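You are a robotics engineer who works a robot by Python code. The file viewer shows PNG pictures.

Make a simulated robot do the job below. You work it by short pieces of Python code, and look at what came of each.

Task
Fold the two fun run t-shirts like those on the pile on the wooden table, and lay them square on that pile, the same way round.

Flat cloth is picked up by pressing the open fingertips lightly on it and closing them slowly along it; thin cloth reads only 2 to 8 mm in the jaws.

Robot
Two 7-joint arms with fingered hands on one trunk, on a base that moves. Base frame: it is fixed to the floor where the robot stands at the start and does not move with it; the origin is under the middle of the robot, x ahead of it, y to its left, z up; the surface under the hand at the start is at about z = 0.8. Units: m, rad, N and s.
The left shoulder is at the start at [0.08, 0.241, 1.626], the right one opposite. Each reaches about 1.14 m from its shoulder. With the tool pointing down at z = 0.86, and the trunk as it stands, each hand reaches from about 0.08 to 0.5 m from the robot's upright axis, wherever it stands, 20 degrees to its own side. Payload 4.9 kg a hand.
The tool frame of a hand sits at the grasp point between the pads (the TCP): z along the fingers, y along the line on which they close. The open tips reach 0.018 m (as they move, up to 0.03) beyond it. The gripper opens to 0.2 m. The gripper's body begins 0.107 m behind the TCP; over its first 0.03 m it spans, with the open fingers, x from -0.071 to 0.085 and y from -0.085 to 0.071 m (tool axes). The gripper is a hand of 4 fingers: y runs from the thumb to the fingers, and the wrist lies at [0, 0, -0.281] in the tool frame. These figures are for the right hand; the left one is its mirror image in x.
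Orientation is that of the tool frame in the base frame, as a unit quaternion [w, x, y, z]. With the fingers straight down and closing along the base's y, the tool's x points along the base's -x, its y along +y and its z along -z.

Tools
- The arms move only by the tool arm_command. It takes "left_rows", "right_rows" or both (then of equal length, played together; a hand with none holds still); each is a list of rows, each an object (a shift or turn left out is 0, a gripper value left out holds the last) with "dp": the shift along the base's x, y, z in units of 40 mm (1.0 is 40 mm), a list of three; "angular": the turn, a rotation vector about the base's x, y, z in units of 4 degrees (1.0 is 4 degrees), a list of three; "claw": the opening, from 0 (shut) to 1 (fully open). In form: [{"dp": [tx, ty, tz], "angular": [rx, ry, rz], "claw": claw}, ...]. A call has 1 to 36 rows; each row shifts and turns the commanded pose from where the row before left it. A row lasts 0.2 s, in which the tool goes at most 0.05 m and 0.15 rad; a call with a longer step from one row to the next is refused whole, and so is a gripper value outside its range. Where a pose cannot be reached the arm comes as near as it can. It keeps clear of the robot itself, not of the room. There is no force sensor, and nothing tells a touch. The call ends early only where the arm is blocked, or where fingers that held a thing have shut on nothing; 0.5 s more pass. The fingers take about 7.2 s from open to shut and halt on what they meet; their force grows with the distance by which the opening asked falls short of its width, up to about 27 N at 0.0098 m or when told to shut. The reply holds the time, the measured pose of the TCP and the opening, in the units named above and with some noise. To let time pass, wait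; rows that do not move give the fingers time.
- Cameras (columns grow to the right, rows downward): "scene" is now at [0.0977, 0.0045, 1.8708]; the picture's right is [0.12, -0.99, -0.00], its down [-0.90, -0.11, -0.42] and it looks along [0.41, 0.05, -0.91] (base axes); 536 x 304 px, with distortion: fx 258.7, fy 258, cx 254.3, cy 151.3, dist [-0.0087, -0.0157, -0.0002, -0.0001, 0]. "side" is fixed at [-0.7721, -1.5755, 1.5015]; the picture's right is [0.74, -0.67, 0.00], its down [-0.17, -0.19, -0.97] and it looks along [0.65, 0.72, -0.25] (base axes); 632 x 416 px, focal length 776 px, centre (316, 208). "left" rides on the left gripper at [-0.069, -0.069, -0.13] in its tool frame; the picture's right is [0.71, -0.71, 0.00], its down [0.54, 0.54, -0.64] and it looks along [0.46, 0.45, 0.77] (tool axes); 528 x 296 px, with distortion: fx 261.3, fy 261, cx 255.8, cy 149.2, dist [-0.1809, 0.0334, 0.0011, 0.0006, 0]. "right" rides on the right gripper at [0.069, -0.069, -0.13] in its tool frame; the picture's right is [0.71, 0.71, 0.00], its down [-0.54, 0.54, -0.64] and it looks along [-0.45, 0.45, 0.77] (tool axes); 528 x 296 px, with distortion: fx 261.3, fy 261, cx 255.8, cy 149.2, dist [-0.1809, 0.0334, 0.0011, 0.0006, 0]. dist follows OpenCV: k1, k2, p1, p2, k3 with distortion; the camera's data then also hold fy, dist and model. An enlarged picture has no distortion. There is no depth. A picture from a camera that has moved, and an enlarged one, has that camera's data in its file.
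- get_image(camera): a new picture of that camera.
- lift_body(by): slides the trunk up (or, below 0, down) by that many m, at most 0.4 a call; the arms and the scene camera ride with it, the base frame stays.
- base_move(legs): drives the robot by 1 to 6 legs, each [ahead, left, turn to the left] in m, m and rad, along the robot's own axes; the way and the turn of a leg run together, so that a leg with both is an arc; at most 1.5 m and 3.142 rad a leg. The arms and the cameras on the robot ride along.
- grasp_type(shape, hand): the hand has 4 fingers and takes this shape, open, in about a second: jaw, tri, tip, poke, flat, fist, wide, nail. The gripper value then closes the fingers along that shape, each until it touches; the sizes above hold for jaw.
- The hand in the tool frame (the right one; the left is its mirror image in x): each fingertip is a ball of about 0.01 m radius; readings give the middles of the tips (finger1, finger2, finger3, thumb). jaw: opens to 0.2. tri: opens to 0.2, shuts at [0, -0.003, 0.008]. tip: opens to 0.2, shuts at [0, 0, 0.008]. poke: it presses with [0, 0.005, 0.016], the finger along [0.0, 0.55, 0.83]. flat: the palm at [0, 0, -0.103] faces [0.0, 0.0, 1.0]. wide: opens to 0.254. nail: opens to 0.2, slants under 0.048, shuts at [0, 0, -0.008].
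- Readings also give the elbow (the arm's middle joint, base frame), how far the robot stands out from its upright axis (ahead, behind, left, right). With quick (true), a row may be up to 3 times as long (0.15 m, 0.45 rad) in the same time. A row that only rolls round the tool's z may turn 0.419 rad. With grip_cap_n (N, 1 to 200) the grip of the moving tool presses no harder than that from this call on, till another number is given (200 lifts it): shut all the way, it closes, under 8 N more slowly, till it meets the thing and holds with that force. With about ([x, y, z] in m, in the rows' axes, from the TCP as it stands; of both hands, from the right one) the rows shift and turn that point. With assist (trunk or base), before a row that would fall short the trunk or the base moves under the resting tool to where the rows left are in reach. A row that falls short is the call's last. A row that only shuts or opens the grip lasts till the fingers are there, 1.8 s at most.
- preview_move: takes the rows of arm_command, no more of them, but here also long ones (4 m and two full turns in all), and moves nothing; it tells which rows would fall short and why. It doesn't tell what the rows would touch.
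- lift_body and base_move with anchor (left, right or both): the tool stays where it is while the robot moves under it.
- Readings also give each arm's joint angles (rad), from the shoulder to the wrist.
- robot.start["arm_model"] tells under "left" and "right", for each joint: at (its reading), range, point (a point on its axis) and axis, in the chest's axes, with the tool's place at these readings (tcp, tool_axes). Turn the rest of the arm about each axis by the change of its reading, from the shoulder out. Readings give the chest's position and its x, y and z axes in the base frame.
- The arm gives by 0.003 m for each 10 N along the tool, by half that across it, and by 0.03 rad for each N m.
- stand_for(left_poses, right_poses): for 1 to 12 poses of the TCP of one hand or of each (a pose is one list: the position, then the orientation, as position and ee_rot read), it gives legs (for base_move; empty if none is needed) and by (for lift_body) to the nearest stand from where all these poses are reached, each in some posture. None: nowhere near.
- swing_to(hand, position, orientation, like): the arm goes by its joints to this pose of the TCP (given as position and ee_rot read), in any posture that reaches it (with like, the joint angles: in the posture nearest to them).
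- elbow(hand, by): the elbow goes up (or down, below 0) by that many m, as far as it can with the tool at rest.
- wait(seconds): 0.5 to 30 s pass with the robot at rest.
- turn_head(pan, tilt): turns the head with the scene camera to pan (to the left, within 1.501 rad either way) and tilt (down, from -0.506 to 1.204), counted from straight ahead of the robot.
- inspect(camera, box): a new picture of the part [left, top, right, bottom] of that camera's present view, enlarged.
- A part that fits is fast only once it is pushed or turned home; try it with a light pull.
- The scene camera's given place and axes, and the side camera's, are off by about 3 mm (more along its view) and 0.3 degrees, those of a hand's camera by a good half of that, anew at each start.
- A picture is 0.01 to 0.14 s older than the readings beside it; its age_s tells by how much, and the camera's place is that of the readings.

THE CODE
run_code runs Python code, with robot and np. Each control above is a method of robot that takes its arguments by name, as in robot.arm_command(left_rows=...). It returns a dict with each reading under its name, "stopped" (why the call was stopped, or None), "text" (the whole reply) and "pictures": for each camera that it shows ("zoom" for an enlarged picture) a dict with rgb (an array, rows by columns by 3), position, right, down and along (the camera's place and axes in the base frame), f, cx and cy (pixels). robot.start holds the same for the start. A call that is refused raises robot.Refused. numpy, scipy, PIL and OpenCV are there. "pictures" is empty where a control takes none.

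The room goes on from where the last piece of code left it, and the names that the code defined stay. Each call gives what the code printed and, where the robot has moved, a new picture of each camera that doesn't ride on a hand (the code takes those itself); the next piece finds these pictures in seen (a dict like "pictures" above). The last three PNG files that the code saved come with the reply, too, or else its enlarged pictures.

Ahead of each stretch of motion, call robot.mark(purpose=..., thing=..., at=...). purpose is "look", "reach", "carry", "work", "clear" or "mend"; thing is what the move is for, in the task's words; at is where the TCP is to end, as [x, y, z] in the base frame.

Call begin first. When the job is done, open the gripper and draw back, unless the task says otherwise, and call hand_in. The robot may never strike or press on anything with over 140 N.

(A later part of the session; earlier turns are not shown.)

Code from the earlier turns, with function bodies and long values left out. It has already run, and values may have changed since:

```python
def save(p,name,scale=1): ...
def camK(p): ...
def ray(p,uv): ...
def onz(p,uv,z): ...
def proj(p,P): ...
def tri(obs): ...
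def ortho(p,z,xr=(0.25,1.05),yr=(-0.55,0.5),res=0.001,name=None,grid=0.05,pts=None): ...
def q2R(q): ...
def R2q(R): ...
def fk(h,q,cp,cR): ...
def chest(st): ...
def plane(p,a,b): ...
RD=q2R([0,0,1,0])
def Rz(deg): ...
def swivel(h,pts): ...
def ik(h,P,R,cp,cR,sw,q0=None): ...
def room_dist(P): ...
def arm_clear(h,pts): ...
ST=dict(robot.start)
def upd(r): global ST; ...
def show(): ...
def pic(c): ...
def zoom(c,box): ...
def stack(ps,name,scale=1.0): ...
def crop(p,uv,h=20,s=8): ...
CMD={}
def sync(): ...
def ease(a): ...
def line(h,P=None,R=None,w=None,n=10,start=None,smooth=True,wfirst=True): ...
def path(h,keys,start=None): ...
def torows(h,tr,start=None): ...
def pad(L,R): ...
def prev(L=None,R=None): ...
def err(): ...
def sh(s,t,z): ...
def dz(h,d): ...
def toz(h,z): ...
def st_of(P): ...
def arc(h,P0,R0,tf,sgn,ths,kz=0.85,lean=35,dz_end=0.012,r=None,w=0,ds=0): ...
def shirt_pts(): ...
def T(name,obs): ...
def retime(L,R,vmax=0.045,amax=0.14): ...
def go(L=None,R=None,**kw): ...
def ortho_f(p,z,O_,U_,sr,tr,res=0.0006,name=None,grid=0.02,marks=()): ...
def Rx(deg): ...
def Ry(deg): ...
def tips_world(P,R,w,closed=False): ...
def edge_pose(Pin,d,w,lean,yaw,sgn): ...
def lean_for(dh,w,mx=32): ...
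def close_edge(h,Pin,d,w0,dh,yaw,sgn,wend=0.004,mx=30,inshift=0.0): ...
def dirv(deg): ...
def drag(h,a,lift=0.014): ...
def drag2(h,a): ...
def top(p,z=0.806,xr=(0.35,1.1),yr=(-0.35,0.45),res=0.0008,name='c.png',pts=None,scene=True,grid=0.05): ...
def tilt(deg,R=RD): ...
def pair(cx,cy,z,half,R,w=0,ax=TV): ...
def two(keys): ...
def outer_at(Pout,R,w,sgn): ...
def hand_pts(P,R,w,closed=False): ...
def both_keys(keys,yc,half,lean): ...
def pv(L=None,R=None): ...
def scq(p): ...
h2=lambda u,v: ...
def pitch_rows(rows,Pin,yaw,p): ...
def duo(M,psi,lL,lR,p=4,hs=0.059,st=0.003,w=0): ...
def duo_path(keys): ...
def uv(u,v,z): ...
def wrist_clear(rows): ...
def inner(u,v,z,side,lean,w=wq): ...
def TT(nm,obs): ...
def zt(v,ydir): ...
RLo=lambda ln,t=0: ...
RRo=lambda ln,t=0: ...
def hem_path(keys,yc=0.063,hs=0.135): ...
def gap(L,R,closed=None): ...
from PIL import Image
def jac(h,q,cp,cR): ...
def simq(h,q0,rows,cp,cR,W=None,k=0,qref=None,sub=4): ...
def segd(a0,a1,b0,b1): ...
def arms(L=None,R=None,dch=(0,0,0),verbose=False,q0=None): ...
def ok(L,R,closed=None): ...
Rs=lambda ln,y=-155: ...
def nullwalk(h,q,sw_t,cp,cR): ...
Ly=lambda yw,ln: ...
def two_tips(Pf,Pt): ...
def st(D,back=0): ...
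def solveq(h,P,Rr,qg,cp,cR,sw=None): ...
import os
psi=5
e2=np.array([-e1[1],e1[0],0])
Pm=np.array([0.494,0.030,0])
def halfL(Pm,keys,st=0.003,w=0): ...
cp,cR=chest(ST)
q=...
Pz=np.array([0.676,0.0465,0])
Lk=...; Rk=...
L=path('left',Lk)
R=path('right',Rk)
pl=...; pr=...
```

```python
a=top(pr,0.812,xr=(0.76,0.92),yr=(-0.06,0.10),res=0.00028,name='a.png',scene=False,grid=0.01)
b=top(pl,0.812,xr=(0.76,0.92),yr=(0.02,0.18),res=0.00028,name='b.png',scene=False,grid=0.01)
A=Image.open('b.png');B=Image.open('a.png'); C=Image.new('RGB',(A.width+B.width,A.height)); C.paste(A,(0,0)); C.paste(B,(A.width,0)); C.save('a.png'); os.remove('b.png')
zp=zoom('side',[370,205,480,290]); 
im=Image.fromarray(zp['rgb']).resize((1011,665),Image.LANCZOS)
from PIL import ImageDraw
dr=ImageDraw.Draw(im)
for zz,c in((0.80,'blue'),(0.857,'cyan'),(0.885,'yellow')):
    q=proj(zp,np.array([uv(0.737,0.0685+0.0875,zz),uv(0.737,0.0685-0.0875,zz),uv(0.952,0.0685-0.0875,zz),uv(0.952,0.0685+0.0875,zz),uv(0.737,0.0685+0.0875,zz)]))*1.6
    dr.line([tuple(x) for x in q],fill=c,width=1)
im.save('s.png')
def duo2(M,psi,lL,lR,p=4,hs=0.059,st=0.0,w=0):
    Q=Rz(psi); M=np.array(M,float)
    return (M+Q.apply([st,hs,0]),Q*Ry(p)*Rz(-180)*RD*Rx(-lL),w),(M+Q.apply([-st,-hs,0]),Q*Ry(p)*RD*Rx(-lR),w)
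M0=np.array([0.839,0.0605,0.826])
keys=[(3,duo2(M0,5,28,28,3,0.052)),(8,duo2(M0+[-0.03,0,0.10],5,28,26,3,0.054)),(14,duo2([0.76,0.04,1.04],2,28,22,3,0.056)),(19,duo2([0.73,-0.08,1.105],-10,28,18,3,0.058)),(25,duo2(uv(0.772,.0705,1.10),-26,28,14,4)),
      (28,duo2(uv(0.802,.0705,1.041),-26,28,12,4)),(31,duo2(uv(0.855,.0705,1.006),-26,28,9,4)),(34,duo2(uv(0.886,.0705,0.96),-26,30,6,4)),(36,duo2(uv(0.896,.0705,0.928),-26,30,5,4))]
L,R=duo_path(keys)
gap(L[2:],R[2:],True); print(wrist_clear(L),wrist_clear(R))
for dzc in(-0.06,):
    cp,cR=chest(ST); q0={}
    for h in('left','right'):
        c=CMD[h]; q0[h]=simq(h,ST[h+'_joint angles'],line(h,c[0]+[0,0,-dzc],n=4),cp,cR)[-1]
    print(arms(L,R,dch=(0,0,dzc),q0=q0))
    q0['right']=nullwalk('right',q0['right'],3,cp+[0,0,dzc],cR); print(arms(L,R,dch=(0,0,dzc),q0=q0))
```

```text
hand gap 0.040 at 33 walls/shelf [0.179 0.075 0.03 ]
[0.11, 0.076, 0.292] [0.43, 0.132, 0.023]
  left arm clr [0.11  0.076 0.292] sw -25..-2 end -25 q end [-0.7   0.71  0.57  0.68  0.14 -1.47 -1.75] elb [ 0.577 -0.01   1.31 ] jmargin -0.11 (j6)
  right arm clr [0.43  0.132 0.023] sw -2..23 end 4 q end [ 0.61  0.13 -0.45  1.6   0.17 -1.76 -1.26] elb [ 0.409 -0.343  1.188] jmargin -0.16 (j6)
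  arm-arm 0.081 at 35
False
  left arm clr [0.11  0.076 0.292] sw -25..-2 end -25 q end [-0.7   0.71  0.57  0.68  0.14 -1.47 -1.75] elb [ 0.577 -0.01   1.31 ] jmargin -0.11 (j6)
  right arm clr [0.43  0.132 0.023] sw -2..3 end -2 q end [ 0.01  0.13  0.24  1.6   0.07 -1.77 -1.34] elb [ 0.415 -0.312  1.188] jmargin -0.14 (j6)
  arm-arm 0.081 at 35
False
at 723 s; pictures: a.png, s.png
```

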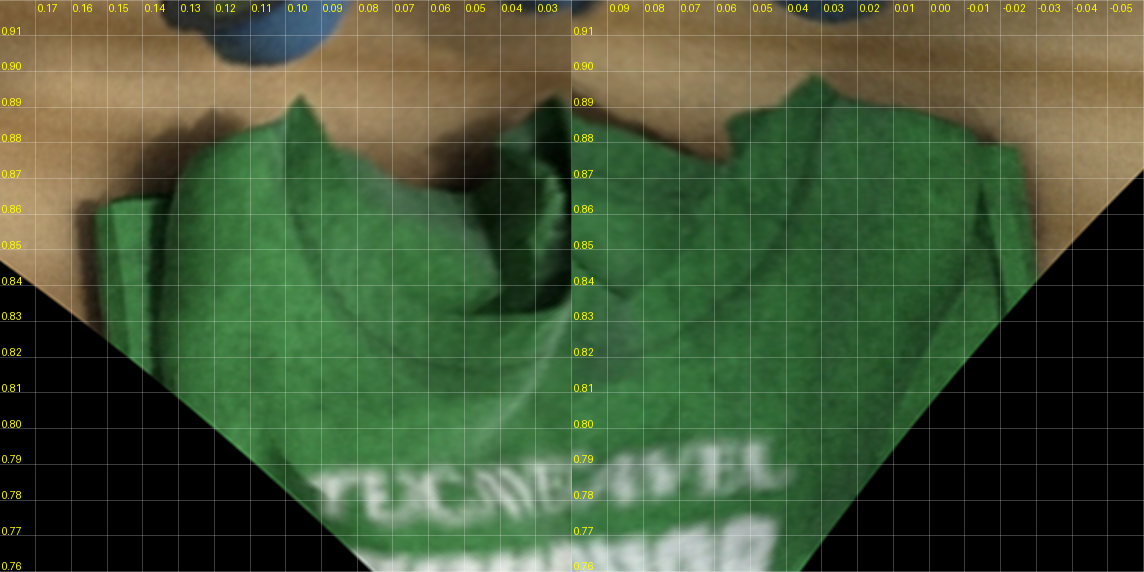

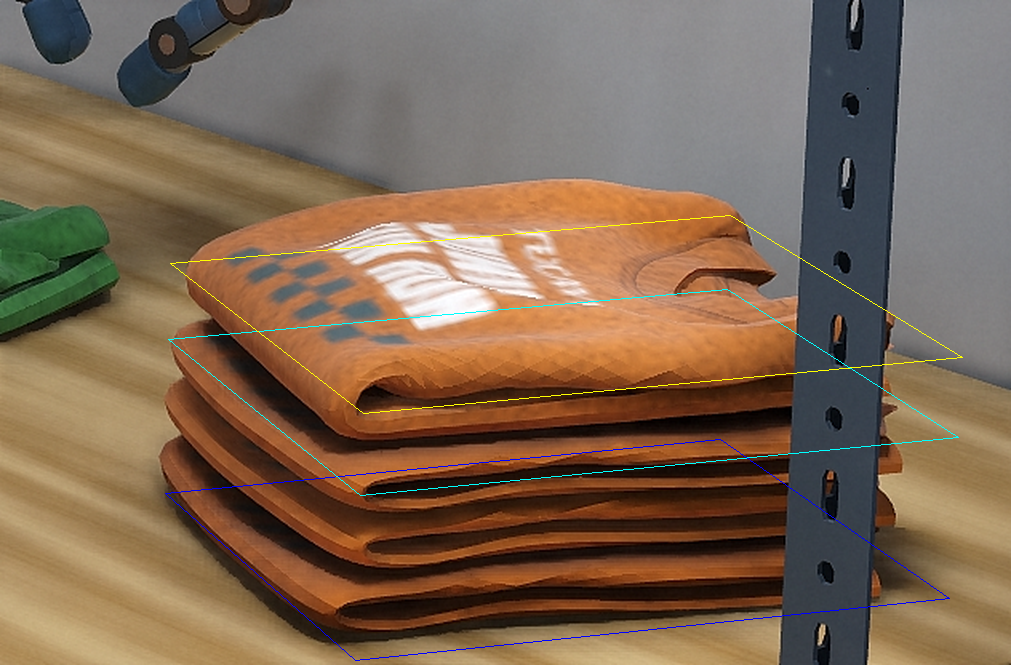

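```python
def carry_keys(M0):
    return [(3,duo2(M0+[-0.003,0,0.025],5,28,28,3,0.053)),(8,duo2(M0+[-0.035,0,0.11],5,28,24,1,0.054)),(14,duo2([0.755,0.045,1.035],2,27,20,-2,0.056)),(20,duo2([0.70,-0.11,1.075],-14,26,14,-4,0.058)),(26,duo2(uv(0.765,.0705,1.088),-26,27,10,-3))]
lay=[(29,duo2(uv(0.802,.0705,1.041),-26,28,9,0)),(32,duo2(uv(0.855,.0705,1.006),-26,28,7,2)),(35,duo2(uv(0.886,.0705,0.96),-26,29,5,3)),(38,duo2(uv(0.896,.0705,0.93),-26,29,5,3))]
keys=carry_keys(M0)+lay
L,R=duo_path(keys)
gap(L[2:],R[2:],True); print(wrist_clear(L),wrist_clear(R))
for dzc in(-0.015,-0.03):
    cp,cR=chest(ST); q0={}
    for h in('left','right'):
        c=CMD[h]; q0[h]=simq(h,ST[h+'_joint angles'],line(h,c[0]+[0,0,-dzc],n=4),cp,cR)[-1]
    print(dzc,arms(L,R,dch=(0,0,dzc),q0=q0))
    for h,t in(('left',L),('right',R)):
        Q=simq(h,q0[h],t,cp+[0,0,dzc],cR); print(h,'q6',Q[::3,5].round(2),'q4end',Q[-1,3].round(2),'q1',Q[::4,0].round(2))
```

```text
hand gap 0.039 at 32 walls/shelf [0.178 0.075 0.031]
[0.109, 0.081, 0.289] [0.43, 0.133, 0.028]
  left arm clr [0.109 0.081 0.289] sw -26..7 end -26 q end [-0.63  0.78  0.54  0.42  0.12 -1.28 -1.8 ] elb [ 0.606 -0.003  1.377] jmargin 0.18 (j6)
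  right arm clr [0.43  0.133 0.028] sw -10..25 end 3 q end [ 0.54  0.12 -0.37  1.51  0.14 -1.64 -1.29] elb [ 0.405 -0.336  1.232] jmargin 0.08 (j6)
  arm-arm 0.079 at 34
-0.015 False
left q6 [-1.5  -1.5  -1.61 -1.69 -1.75 -1.79 -1.79 -1.81 -1.82 -1.78 -1.68 -1.52
 -1.32] q4end 0.42 q1 [-0.59 -0.64 -0.76 -0.81 -0.89 -1.   -1.04 -0.95 -0.81 -0.65]
right q6 [-1.22 -1.15 -1.33 -1.48 -1.62 -1.72 -1.8  -1.86 -1.92 -1.89 -1.84 -1.75
 -1.66] q4end 1.51 q1 [0.05 0.14 0.23 0.29 0.36 0.45 0.55 0.57 0.55 0.54]
  left arm clr [0.109 0.081 0.289] sw -25..6 end -25 q end [-0.67  0.73  0.55  0.56  0.13 -1.36 -1.77] elb [ 0.588 -0.006  1.347] jmargin 0.14 (j6)
  right arm clr [0.43  0.133 0.028] sw -10..24 end 3 q end [ 0.55  0.12 -0.37  1.54  0.14 -1.68 -1.28] elb [ 0.405 -0.337  1.217] jmargin 0.05 (j6)
  arm-arm 0.079 at 34
-0.03 False
left q6 [-1.54 -1.53 -1.64 -1.72 -1.78 -1.82 -1.83 -1.85 -1.85 -1.82 -1.71 -1.56
 -1.39] q4end 0.56 q1 [-0.6  -0.66 -0.77 -0.81 -0.89 -1.   -1.04 -0.95 -0.82 -0.69]
right q6 [-1.26 -1.19 -1.37 -1.52 -1.65 -1.76 -1.84 -1.9  -1.96 -1.93 -1.87 -1.78
 -1.69] q4end 1.54 q1 [0.07 0.16 0.24 0.29 0.37 0.45 0.56 0.57 0.56 0.55]
at 723 s; pictures: none, as the robot has not moved
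```

```python
M0=np.array([0.8385,0.0615,0]); w0=0.056; dh=0.0155
PiL=M0+e2*0.0415+[0,0,0.8252]; PiR=M0-e2*0.0415+[0,0,0.8252]
sL=pitch_rows([list(edge_pose(PiL,e2,w0,lean_for(dh,w0),psi-180,-1))+[w0]],PiL,psi,3)[0]
sR=pitch_rows([list(edge_pose(PiR,-e2,w0,lean_for(dh,w0),psi,-1))+[w0]],PiR,psi,3)[0]
print(tips_world(*sL).round(4)); print(tips_world(*sR).round(4))
L=line('left',sL[0]+[0,0.002,0.072],sL[1],w0,n=7); R=line('right',sR[0]+[0,-0.002,0.072],sR[1],w0,n=7)
if ok(L,R,False):
    robot.mark(purpose='reach',thing='green t-shirt: both side edges, to carry it',at=list(np.round(sL[0],3)))
    go(L,R); upd(robot.lift_body(by=-0.022)); sync(); CMD['left'][2]=w0; CMD['right'][2]=w0
    LA=line('left',sL[0],sL[1],w0,n=6); RA=line('right',sR[0],sR[1],w0,n=6)
    LC=pitch_rows(close_edge('left',PiL,e2,w0,dh,psi-180,-1),PiL,psi,3); RC=pitch_rows(close_edge('right',PiR,-e2,w0,dh,psi,-1),PiR,psi,3)
    gap(LA,RA,False)
    print(LC[-1][0],RC[-1][0])
    if ok(LA+LC,RA+RC,True):
        go(LA+[LA[-1]]+LC+[LC[-1]]*2,RA+[RA[-1]]+RC+[RC[-1]]*2); show(); print(ST['left_fingertips'],ST['right_fingertips'])
        pl=pic('left'); pr=pic('right'); stack([pl,pr],'h.png',1.3)
        z=zoom('side',[280,195,400,275]); save(z,'s.png',1.7)
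```

```text
[[0.9772 0.1569 0.8304]
 [0.6867 0.1315 0.8456]
 [0.8349 0.1028 0.8252]
 [0.8276 0.1769 0.8097]]
[[ 0.7012 -0.0338  0.8456]
 [ 0.9916 -0.0084  0.8304]
 [ 0.8421  0.0202  0.8252]
 [ 0.8478 -0.054   0.8097]]
hand gap 0.016 at 0 walls/shelf [0.171 0.036 0.382]
every row is in reach
  left arm clr [0.151 0.176 0.561] sw -19..-14 end -14 q end [-0.65  0.23  0.88  1.32  0.02 -1.54 -1.69] elb [0.441 0.128 1.256] jmargin 0.47 (j6)
  right arm clr [0.419 0.129 0.162] sw 23..27 end 23 q end [ 0.1   0.42 -0.81  1.07  0.52 -1.32 -1.09] elb [ 0.531 -0.293  1.29 ] jmargin 0.68 (j6)
  arm-arm 0.085 at 0
hand gap 0.034 at 5 walls/shelf [0.17  0.075 0.382]
[0.83367706 0.11718385 0.82612693] [0.84341973 0.00582462 0.82612693]
hand gap 0.034 at 5 walls/shelf [0.17  0.107 0.38 ]
every row is in reach
  left arm clr [0.096 0.205 0.573] sw -24..-15 end -24 q end [-0.48  0.32  0.98  1.02  0.2  -1.45 -1.96] elb [0.481 0.134 1.248] jmargin 0.48 (j6)
  right arm clr [0.425 0.148 0.168] sw 24..27 end 24 q end [ 0.04  0.45 -0.69  0.77  0.89 -1.06 -1.45] elb [ 0.542 -0.284  1.276] jmargin 0.70 (j6)
  arm-arm 0.097 at 7
left [0.8339 0.1174 0.8265] w 0.0 zax [-0.   -0.5  -0.87] q [-0.48  0.3   0.96  1.05  0.23 -1.45 -1.95] elb [0.473, 0.135, 1.245] sw -22 clr [0.095, 0.221, 0.581]
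right [0.844  0.0057 0.8261] w 0.0 zax [-0.09  0.49 -0.87] q [ 0.04  0.43 -0.69  0.8   0.87 -1.07 -1.43] elb [0.537, -0.288, 1.272] sw 23 clr [0.481, 0.152, 0.171]
t 730.0 base [0.2387, -0.0621, -0.001] chest [0.2457, -0.0624, 1.6645]
[[-0.1273, -0.0004, 0.0013], [-0.0001, 0.0091, 0.0123], [0.1255, -0.0001, 0.0001], [0.0001, -0.0083, 0.013]] [[0.1229, 0.0004, 0.0024], [0.0001, 0.012, 0.0102], [-0.1224, 0.0008, 0.0026], [-0.0006, -0.0099, 0.0091]]
at 731 s; pictures: scene, side, h.png, s.png
```

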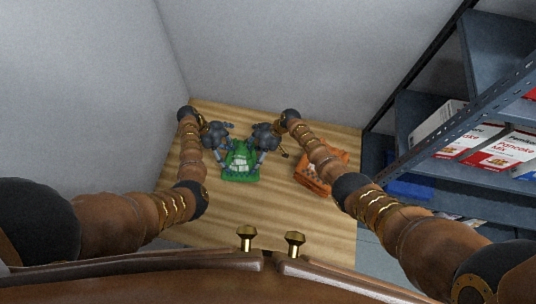

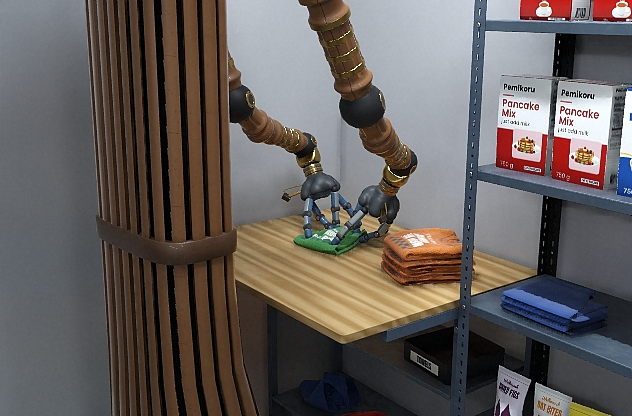

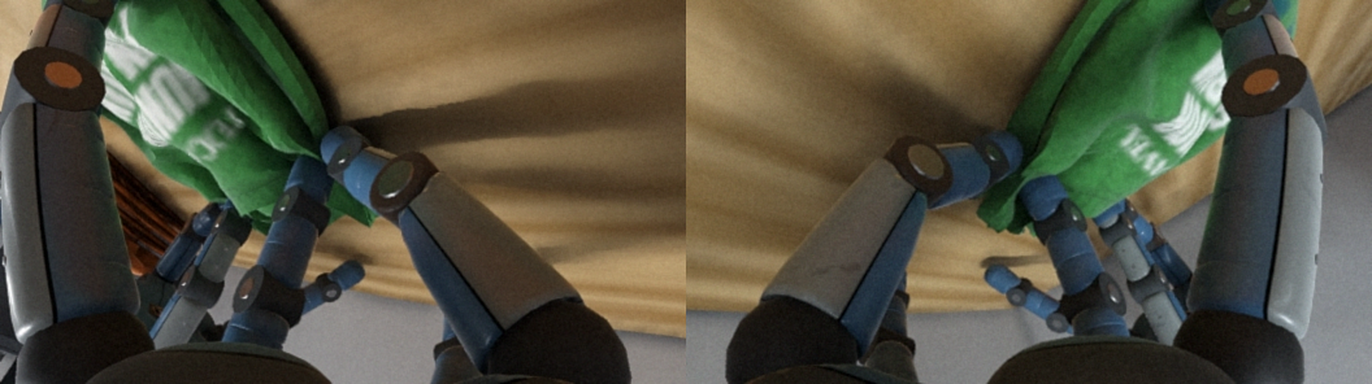

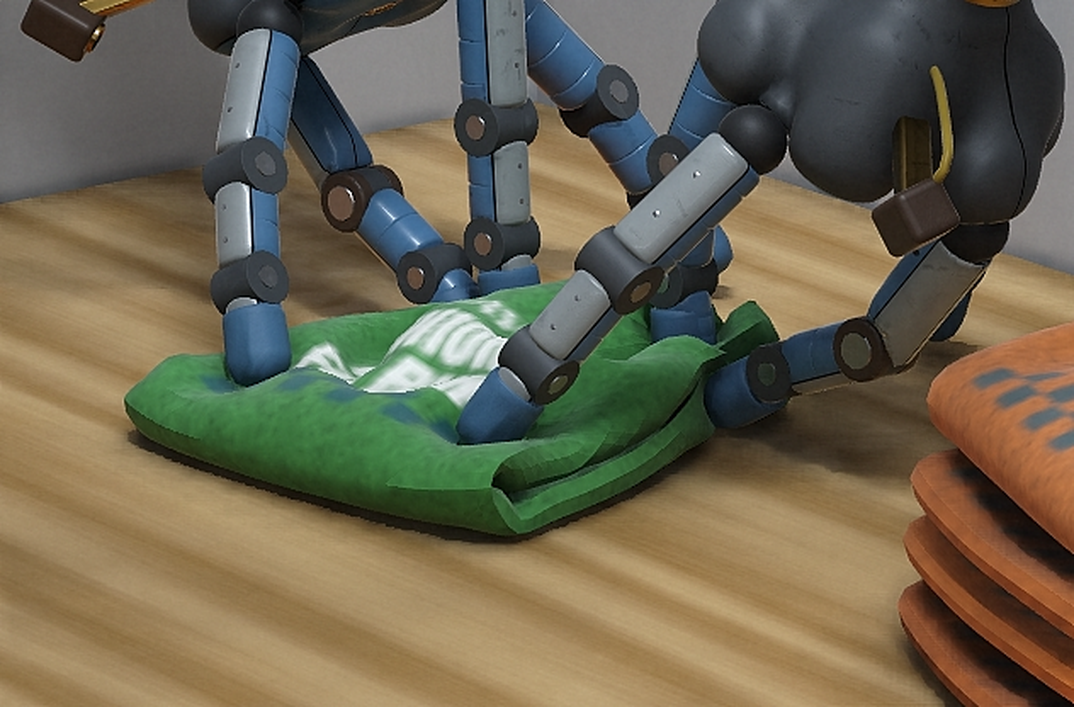

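```python
Mg=(LC[-1][0]+RC[-1][0])/2; print(Mg)
L,R=duo_path([(6,duo2(Mg+[-0.006,0,0.042],5,29,29,3,0.0555))])
if ok(L,R,True):
    robot.mark(purpose='carry',thing='green t-shirt: to the pile',at=list(np.round(uv(0.896,0.1295,0.93),3)))
    go(L,R); print(ST['left_fingertips'],ST['right_fingertips'])
    pl=pic('left'); pr=pic('right'); 
    Image.fromarray(np.vstack([pl['rgb'],pr['rgb']])).resize((1056,1184),Image.LANCZOS).save('h.png')
    z=zoom('side',[280,190,400,270]); save(z,'s.png',1.7)
```

```text
[0.83854839 0.06150423 0.82612693]
hand gap 0.057 at 5 walls/shelf [0.172 0.112 0.382]
every row is in reach
  left arm clr [0.097 0.217 0.579] sw -22..-17 end -17 q end [-0.57  0.25  0.95  1.22  0.27 -1.55 -1.85] elb [0.45  0.136 1.237] jmargin 0.46 (j6)
  right arm clr [0.479 0.149 0.17 ] sw 19..23 end 19 q end [ 0.12  0.37 -0.71  1.01  0.77 -1.19 -1.33] elb [ 0.514 -0.299  1.261] jmargin 0.76 (j4)
  arm-arm 0.127 at 5
[[-0.1162, 0.0005, 0.0063], [-0.0001, 0.0091, 0.0123], [0.1163, 0.0001, 0.0073], [0.0001, -0.0083, 0.013]] [[0.1164, 0.0006, 0.0071], [0.0001, 0.012, 0.0102], [-0.1153, 0.0004, 0.0055], [-0.0006, -0.0099, 0.0091]]
at 732 s; pictures: scene, side, h.png, s.png
```

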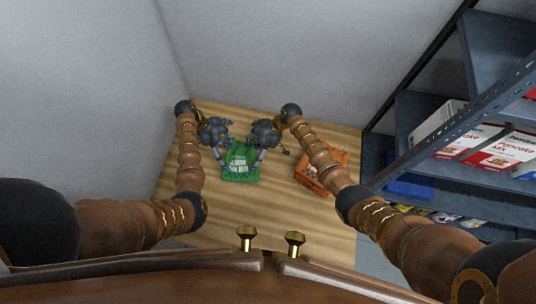

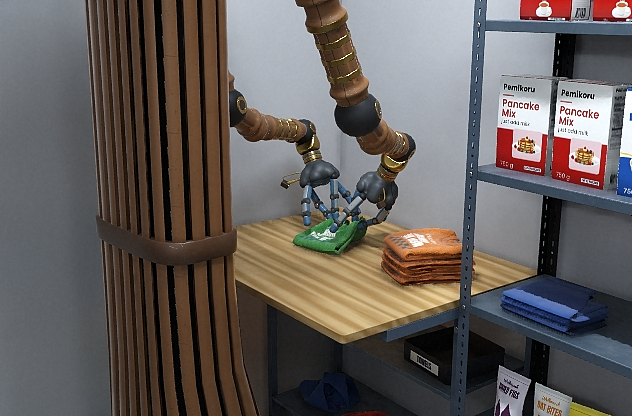

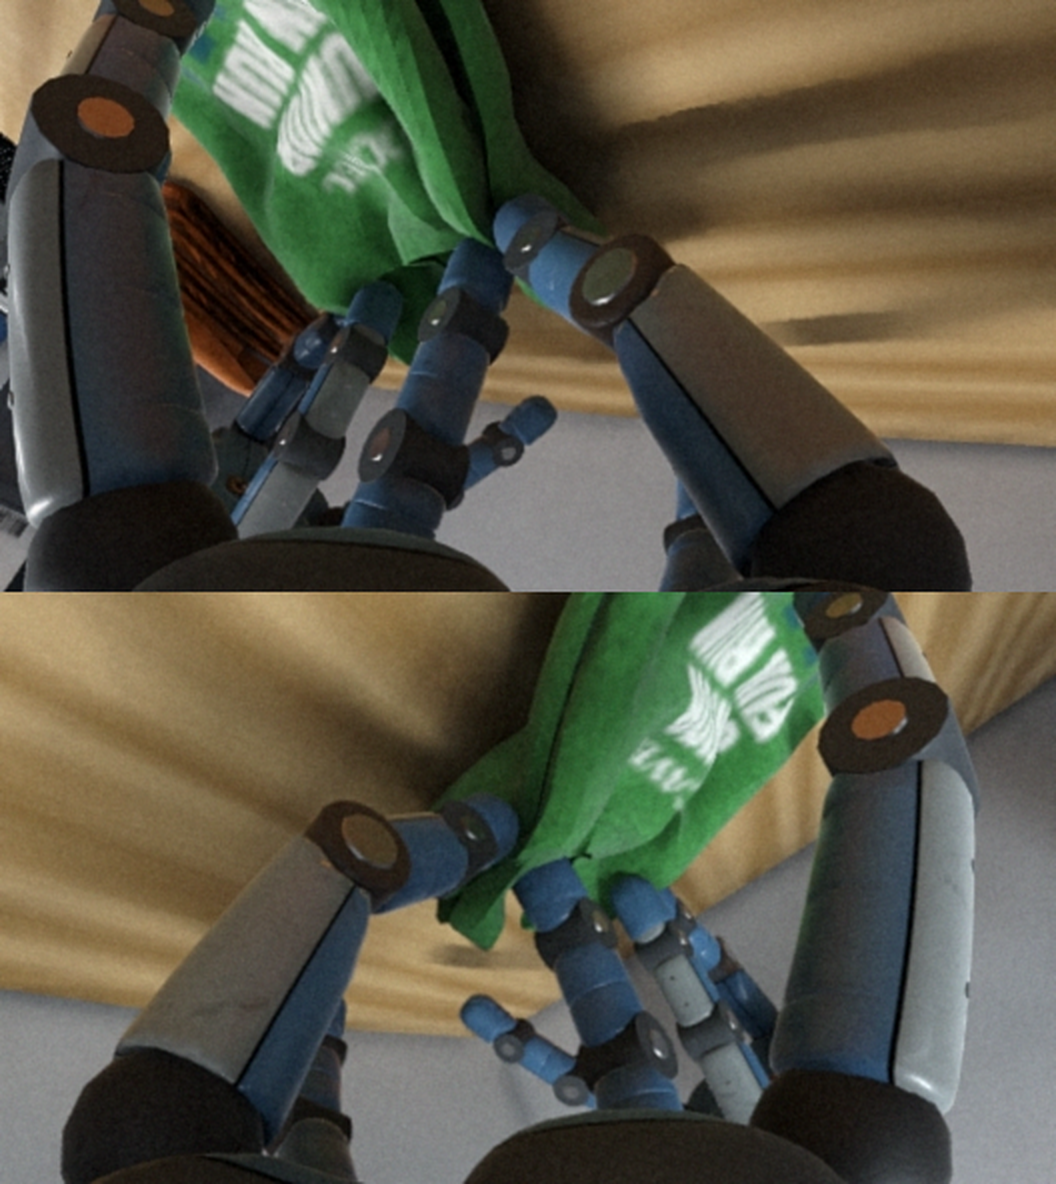

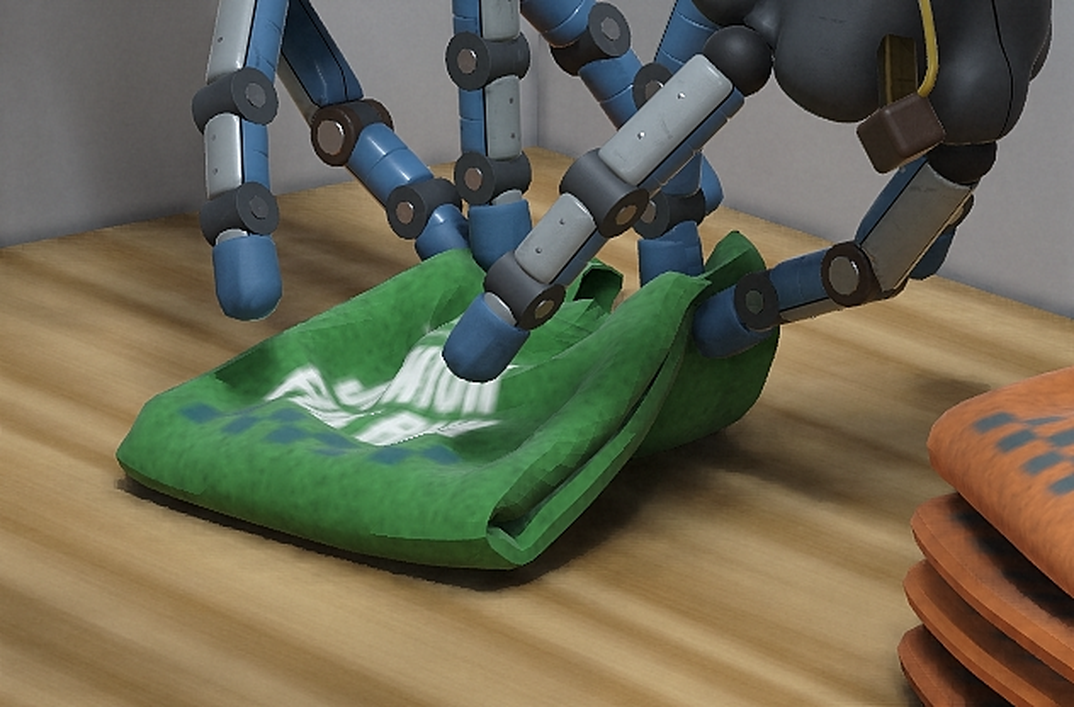

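```python
zl=zoom('left',[190,10,340,170]); save(zl,'h.png',2.2)
zr=zoom('right',[180,30,330,190]); save(zr,'a.png',2.2)
sc=zoom('scene',[212,135,268,190]); save(sc,'c.png',2.2)
```

```text
at 732 s; pictures: h.png, a.png, c.png
```

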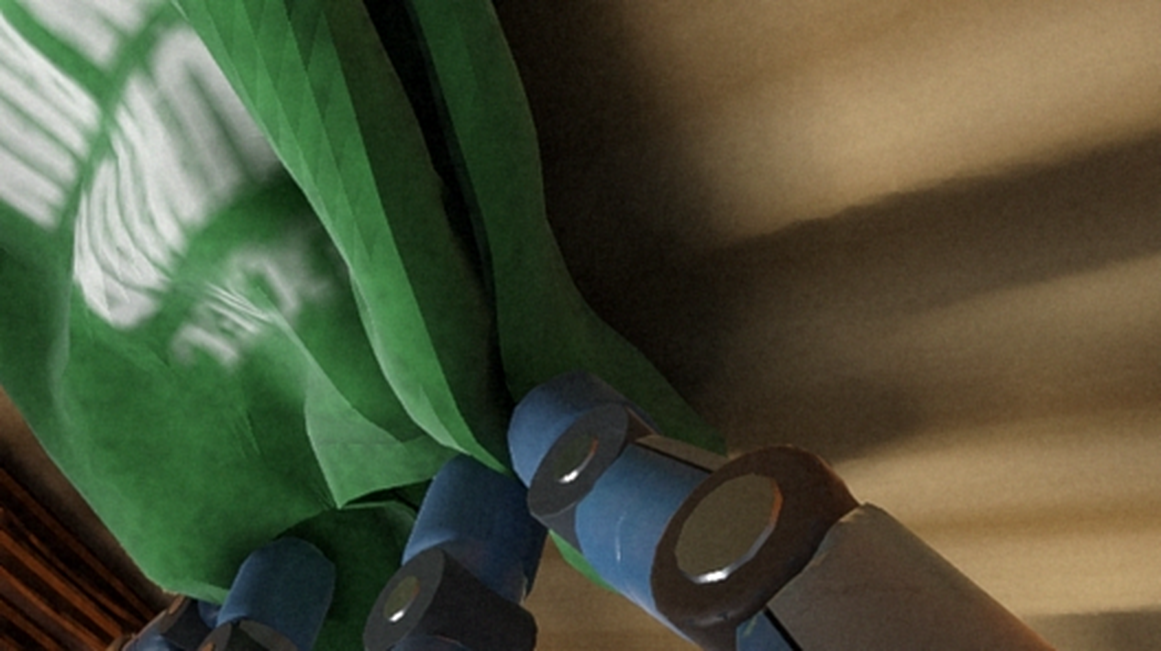

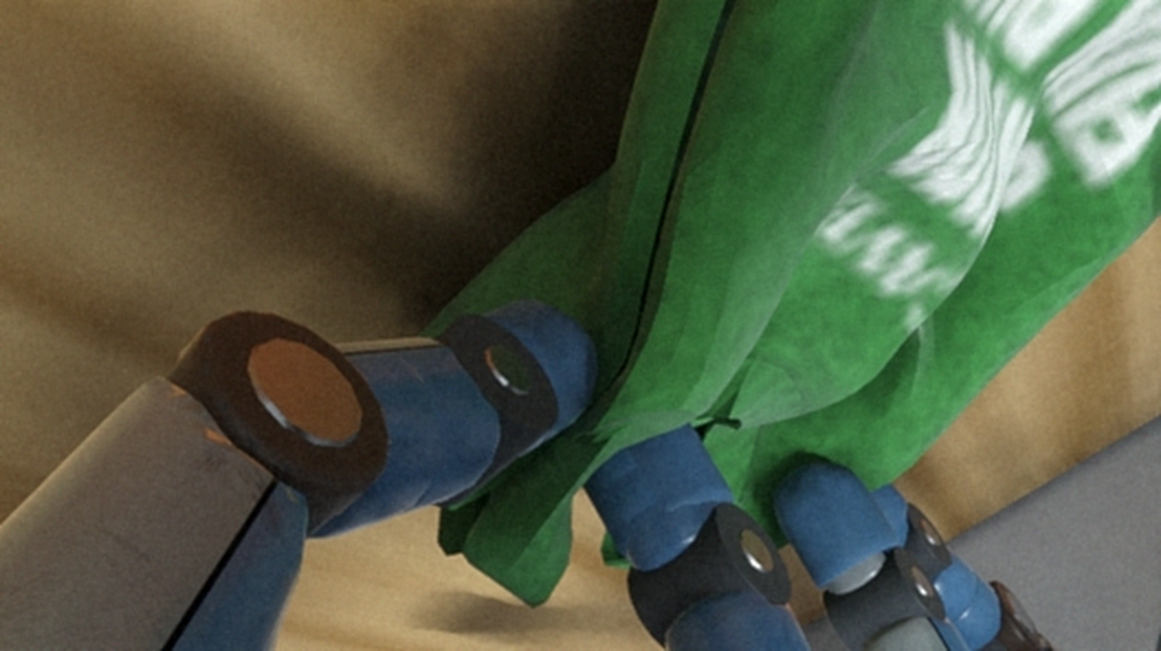

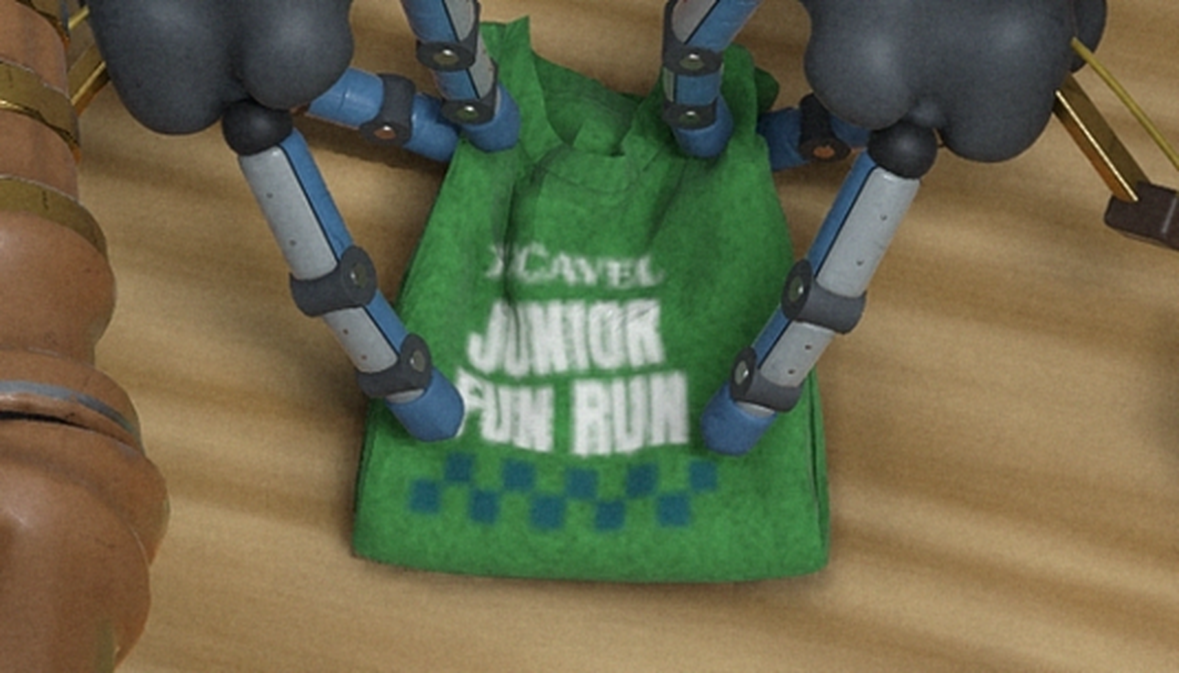

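```python
L,R=duo_path([(5,duo2(Mg+[-0.04,-0.003,0.115],5,28,25,1,0.057)),(11,duo2([0.745,0.045,1.025],3,27,21,-2,0.059))])
if ok(L,R,True):
    go(L,R); print(ST['left_fingertips'],ST['right_fingertips']); show()
    pl=pic('left'); pr=pic('right'); stack([pl,pr],'h.png',1.3)
    z=zoom('side',[260,150,400,265]); save(z,'s.png',1.7)
    sc=zoom('scene',[205,135,275,200]); save(sc,'c.png',2)
```

```text
hand gap 0.054 at 10 walls/shelf [0.174 0.12  0.364]
every row is in reach
  left arm clr [0.102 0.224 0.588] sw -17..9 end 9 q end [-0.84 -0.15  0.86  1.91  0.59 -1.72 -1.42] elb [0.316 0.232 1.217] jmargin 0.28 (j6)
  right arm clr [0.471 0.158 0.174] sw 2..19 end 2 q end [ 0.29  0.04 -0.73  1.81  0.36 -1.65 -1.13] elb [ 0.374 -0.29   1.219] jmargin 0.35 (j6)
  arm-arm 0.112 at 10
[[-0.1162, 0.0005, 0.0063], [-0.0001, 0.0091, 0.0123], [0.1163, 0.0001, 0.0073], [0.0001, -0.0083, 0.013]] [[0.1164, 0.0006, 0.0071], [0.0001, 0.012, 0.0102], [-0.1153, 0.0004, 0.0055], [-0.0006, -0.0099, 0.0091]]
left [0.7421 0.1041 1.0244] w 0.0 zax [ 0.05 -0.45 -0.89] q [-0.85 -0.16  0.87  1.92  0.6  -1.72 -1.41] elb [0.313, 0.234, 1.218] sw 10 clr [0.132, 0.326, 0.659]
right [ 0.7486 -0.0139  1.0247] w 0.0 zax [ 0.01  0.36 -0.93] q [ 0.28  0.04 -0.72  1.81  0.35 -1.66 -1.13] elb [0.372, -0.291, 1.218] sw 2 clr [0.474, 0.278, 0.246]
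t 735.0 base [0.2387, -0.0621, -0.001] chest [0.2438, -0.062, 1.6639]
at 737 s; pictures: scene, side, h.png, s.png, c.png
```

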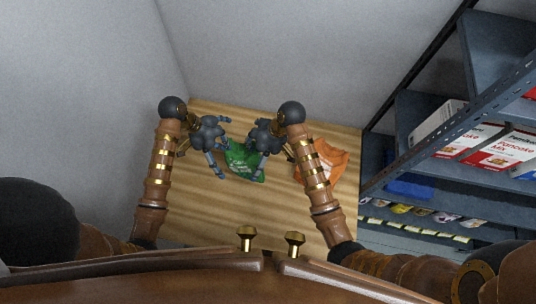

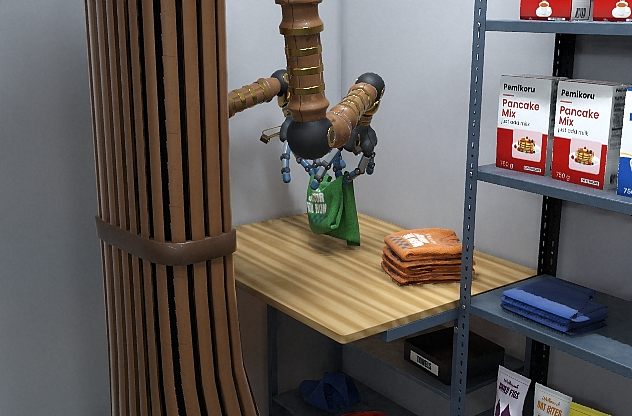

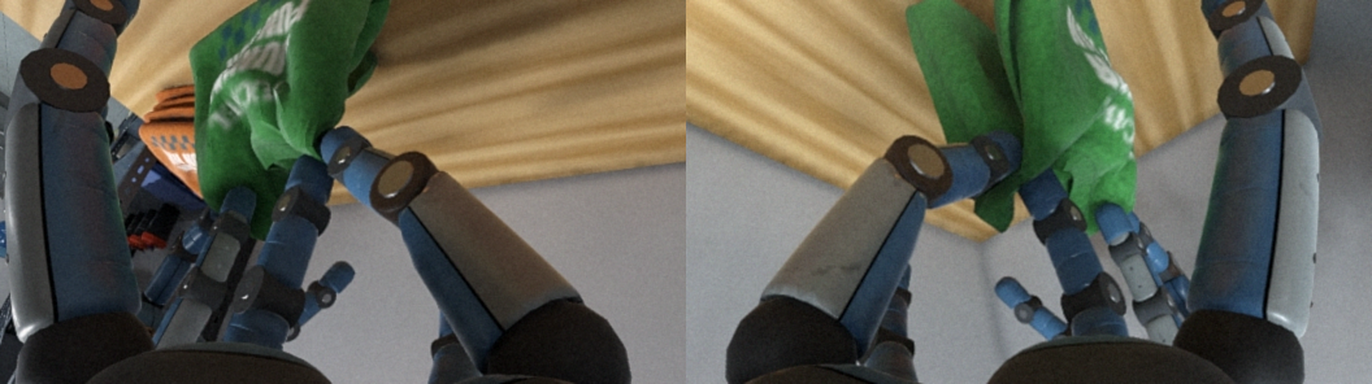

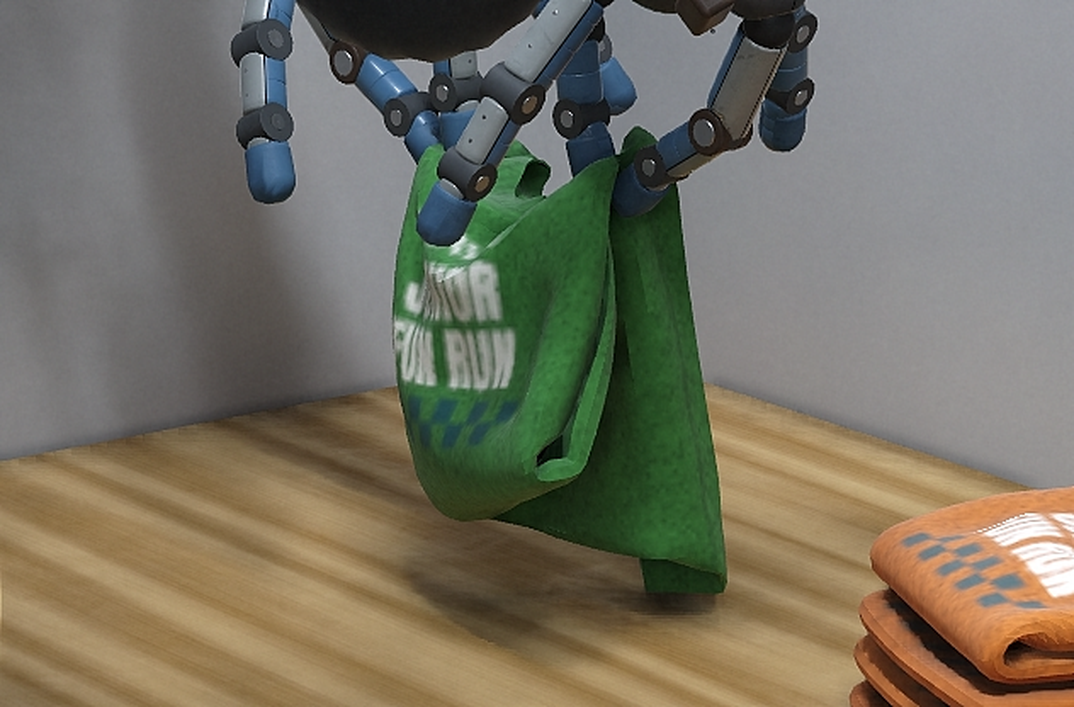

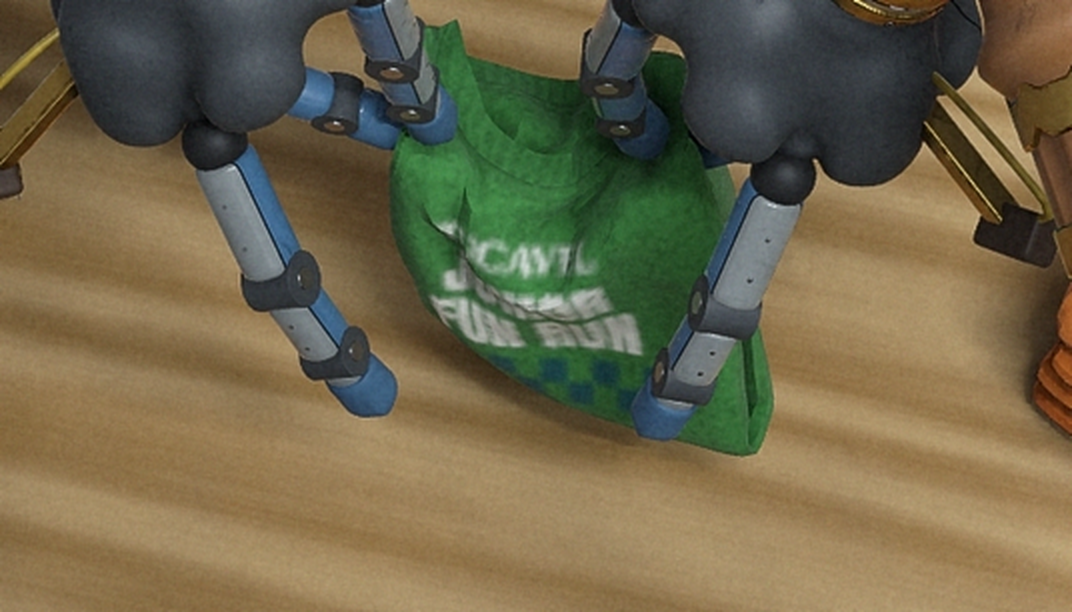

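```python
zs=zoom('side',[295,165,375,255]); save(zs,'s.png',1.7)
zr=zoom('right',[140,0,380,180]); save(zr,'h.png',2)
zl=zoom('left',[130,0,330,170]); save(zl,'a.png',2)
print(pr['position'],pl['position'])
```

```text
[ 0.6823 -0.1288  1.1192] [0.6638 0.221  1.107 ]
at 737 s; pictures: s.png, h.png, a.png
```

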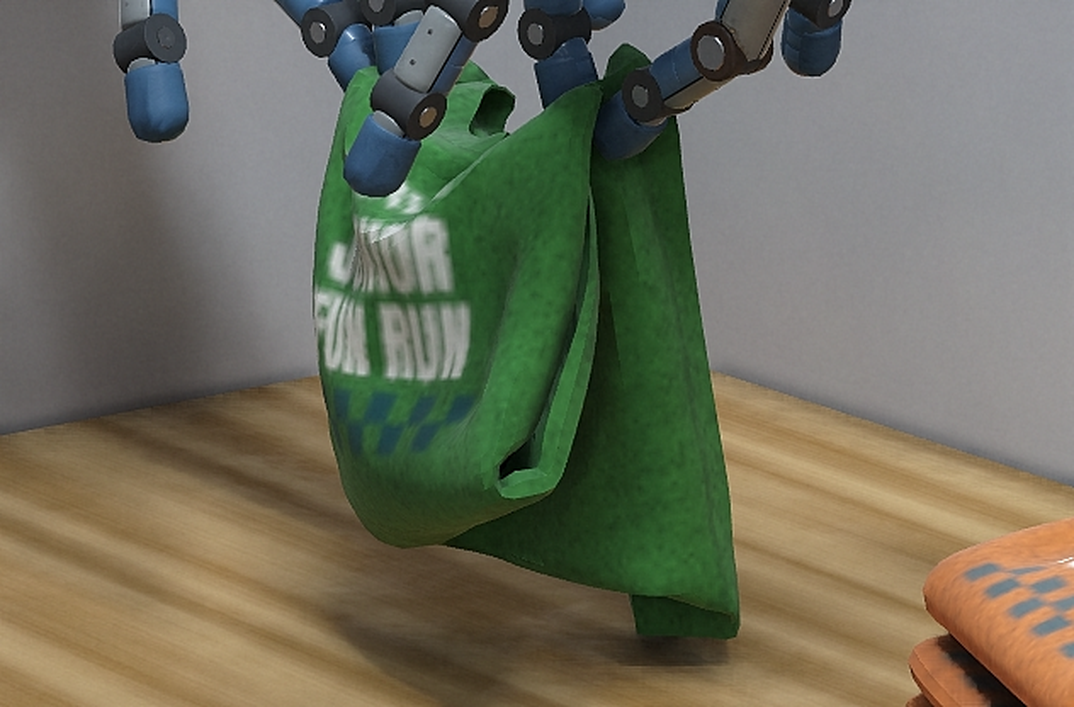

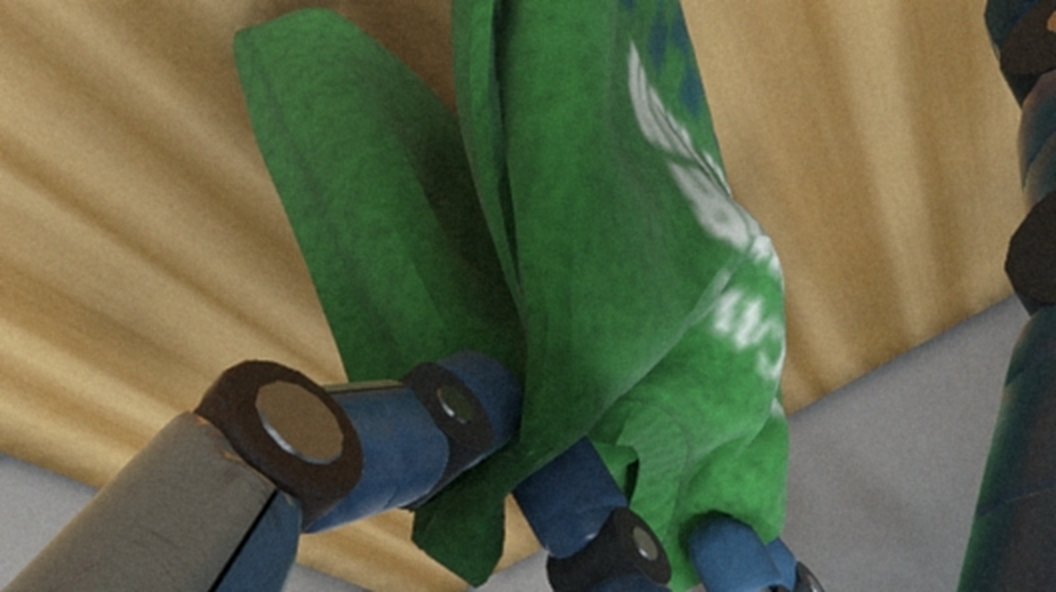

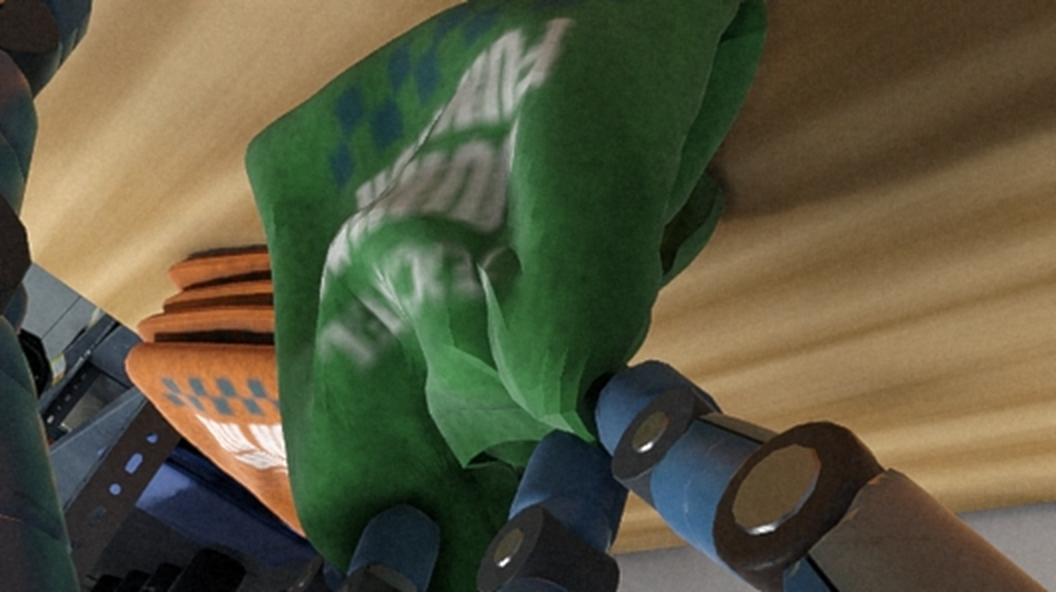

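```python
S=lambda u,v:(zs,(u/1.7,v/1.7)); Rr_=lambda u,v:(zr,(u/2,v/2)); Ll=lambda u,v:(zl,(u/2,v/2)); Sc=lambda u,v:(sc,(u/2,v/2))
sc=dict(sc); 
for nm,o in[('C',[S(737,605),Rr_(236,40)]),('FR',[S(505,495),Ll(247,150)]),('FR2',[S(505,495),Sc(752,452)]),('FL',[S(395,545),Ll(745,5)]),('flap',[S(640,632),Ll(722,200)]),('crease',[S(630,592),Rr_(330,10)])]:
    P,e=tri(o); print(nm,P.round(3),np.round(e,3))
for zz in(0.80,): print(onz(zs,(680/1.7,655/1.7),zz))
```

```text
C [ 0.788 -0.045  0.832] [0.001 0.001]
FR [ 0.651 -0.059  0.903] [0.002 0.002]
FR2 [ 0.66  -0.052  0.901] [0.001 0.001]
FL [0.734 0.086 0.838] [0.001 0.001]
flap [0.798 0.015 0.808] [0.003 0.003]
crease [ 0.754 -0.028  0.84 ] [0.005 0.005]
[ 0.7999539  -0.00148517  0.8       ]
at 737 s; pictures: none, as the robot has not moved
```

```python
thf=-8; Of=np.array([0.64,0.07,0]); Sf=lambda x,y,z: Of+Rz(thf).apply([x,y,0])+[0,0,z]
def pair2(PLs,PRs,lL,lR,p=0,w=0):
    A=Sf(*PLs);B=Sf(*PRs); yw=np.degrees(np.arctan2(A[1]-B[1],A[0]-B[0]))-90; Q=Rz(yw)
    return (A,Q*Ry(p)*Rz(-180)*RD*Rx(-lL),w),(B,Q*Ry(p)*RD*Rx(-lR),w)
k1=[(6,duo2([0.742,0.085,1.037],35,22,20,-2,0.059)),(13,pair2((0.024,0.101,1.035),(0.139,0.082,1.035),18,20,0)),(17,pair2((0.024,0.101,0.997),(0.139,0.082,0.997),18,20,0))]
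k2=[(22,pair2((0.045,0.075,0.968),(0.150,0.020,0.968),20,20,0)),(27,pair2((0.088,0.06,0.935),(0.159,-0.036,0.917),22,22,1)),(32,pair2((0.135,0.055,0.887),(0.163,-0.061,0.863),24,25,3)),(36,pair2((0.150,0.058,0.865),(0.164,-0.063,0.838),24,27,3))]
L,R=duo_path(k1+k2)
print(ok(L,R,True))
```

```text
hand gap 0.042 at 9 walls/shelf [0.128 0.158 0.359]
every row is in reach
  left arm clr [0.102 0.234 0.6  ] sw -12..20 end -12 q end [-0.67  0.18  0.91  1.3   0.25 -1.56 -1.83] elb [0.42  0.142 1.228] jmargin 0.30 (j6)
  right arm clr [0.247 0.156 0.171] sw 3..35 end 12 q end [ 0.18  0.22 -0.67  1.13  0.63 -1.17 -1.26] elb [ 0.449 -0.3    1.236] jmargin 0.29 (j6)
  arm-arm 0.088 at 12
True
at 737 s; pictures: scene, side
```

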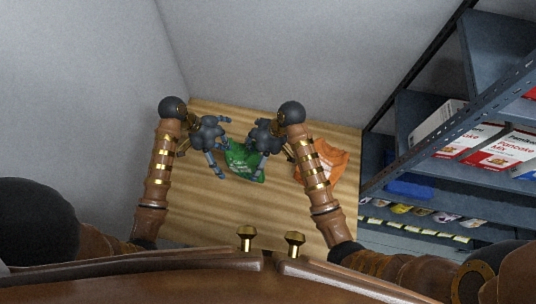

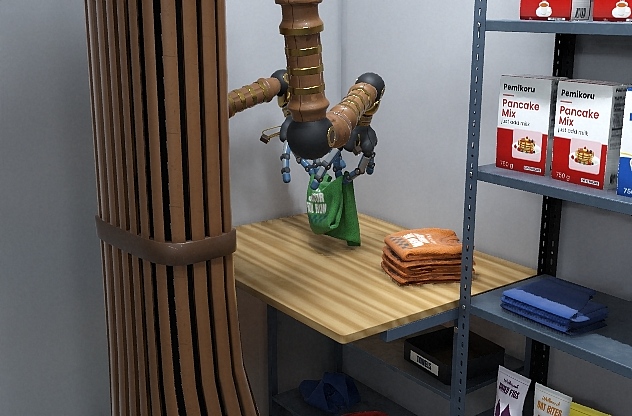

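```python
L,R=duo_path(k1+k2[:2])
if ok(L,R,True):
    robot.mark(purpose='mend',thing='green t-shirt: lay it back flat on the table',at=list(np.round(k2[-1][1][0][0],3)))
    go(L,R); print(ST['left_fingertips'],ST['right_fingertips']); show()
    pl=pic('left'); pr=pic('right'); stack([pl,pr],'h.png',1.3)
    z=zoom('side',[260,170,400,275]); save(z,'s.png',1.7)
    sc=zoom('scene',[190,125,285,205]); save(sc,'c.png',2)
```

```text
hand gap 0.042 at 9 walls/shelf [0.128 0.181 0.367]
every row is in reach
  left arm clr [0.102 0.326 0.624] sw 10..20 end 15 q end [-0.79 -0.26  0.68  1.8   0.48 -1.39 -0.96] elb [0.278 0.258 1.223] jmargin 0.30 (j6)
  right arm clr [0.247 0.156 0.171] sw 3..35 end 19 q end [ 0.13  0.36 -0.78  1.22  0.64 -1.46 -1.51] elb [ 0.503 -0.296  1.256] jmargin 0.29 (j6)
  arm-arm 0.088 at 12
[[-0.1162, 0.0005, 0.0063], [-0.0012, 0.0086, 0.0121], [0.1163, 0.0001, 0.0073], [-0.0002, -0.0102, 0.0123]] [[0.1164, 0.0006, 0.0071], [-0.0019, 0.0116, 0.01], [-0.1153, 0.0004, 0.0055], [-0.0006, -0.0099, 0.0091]]
left [0.7355 0.1172 0.9347] w 0.0 zax [ 0.16 -0.33 -0.93] q [-0.78 -0.27  0.67  1.82  0.49 -1.39 -0.96] elb [0.275, 0.26, 1.225] sw 16 clr [0.126, 0.361, 0.64]
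right [0.7929 0.0123 0.9163] w 0.0 zax [-0.19  0.32 -0.93] q [ 0.14  0.35 -0.79  1.24  0.62 -1.47 -1.5 ] elb [0.5, -0.3, 1.253] sw 19 clr [0.428, 0.18, 0.186]
t 743.4 base [0.2387, -0.0621, -0.001] chest [0.2445, -0.0618, 1.6638]
at 744 s; pictures: scene, side, h.png, s.png, c.png
```

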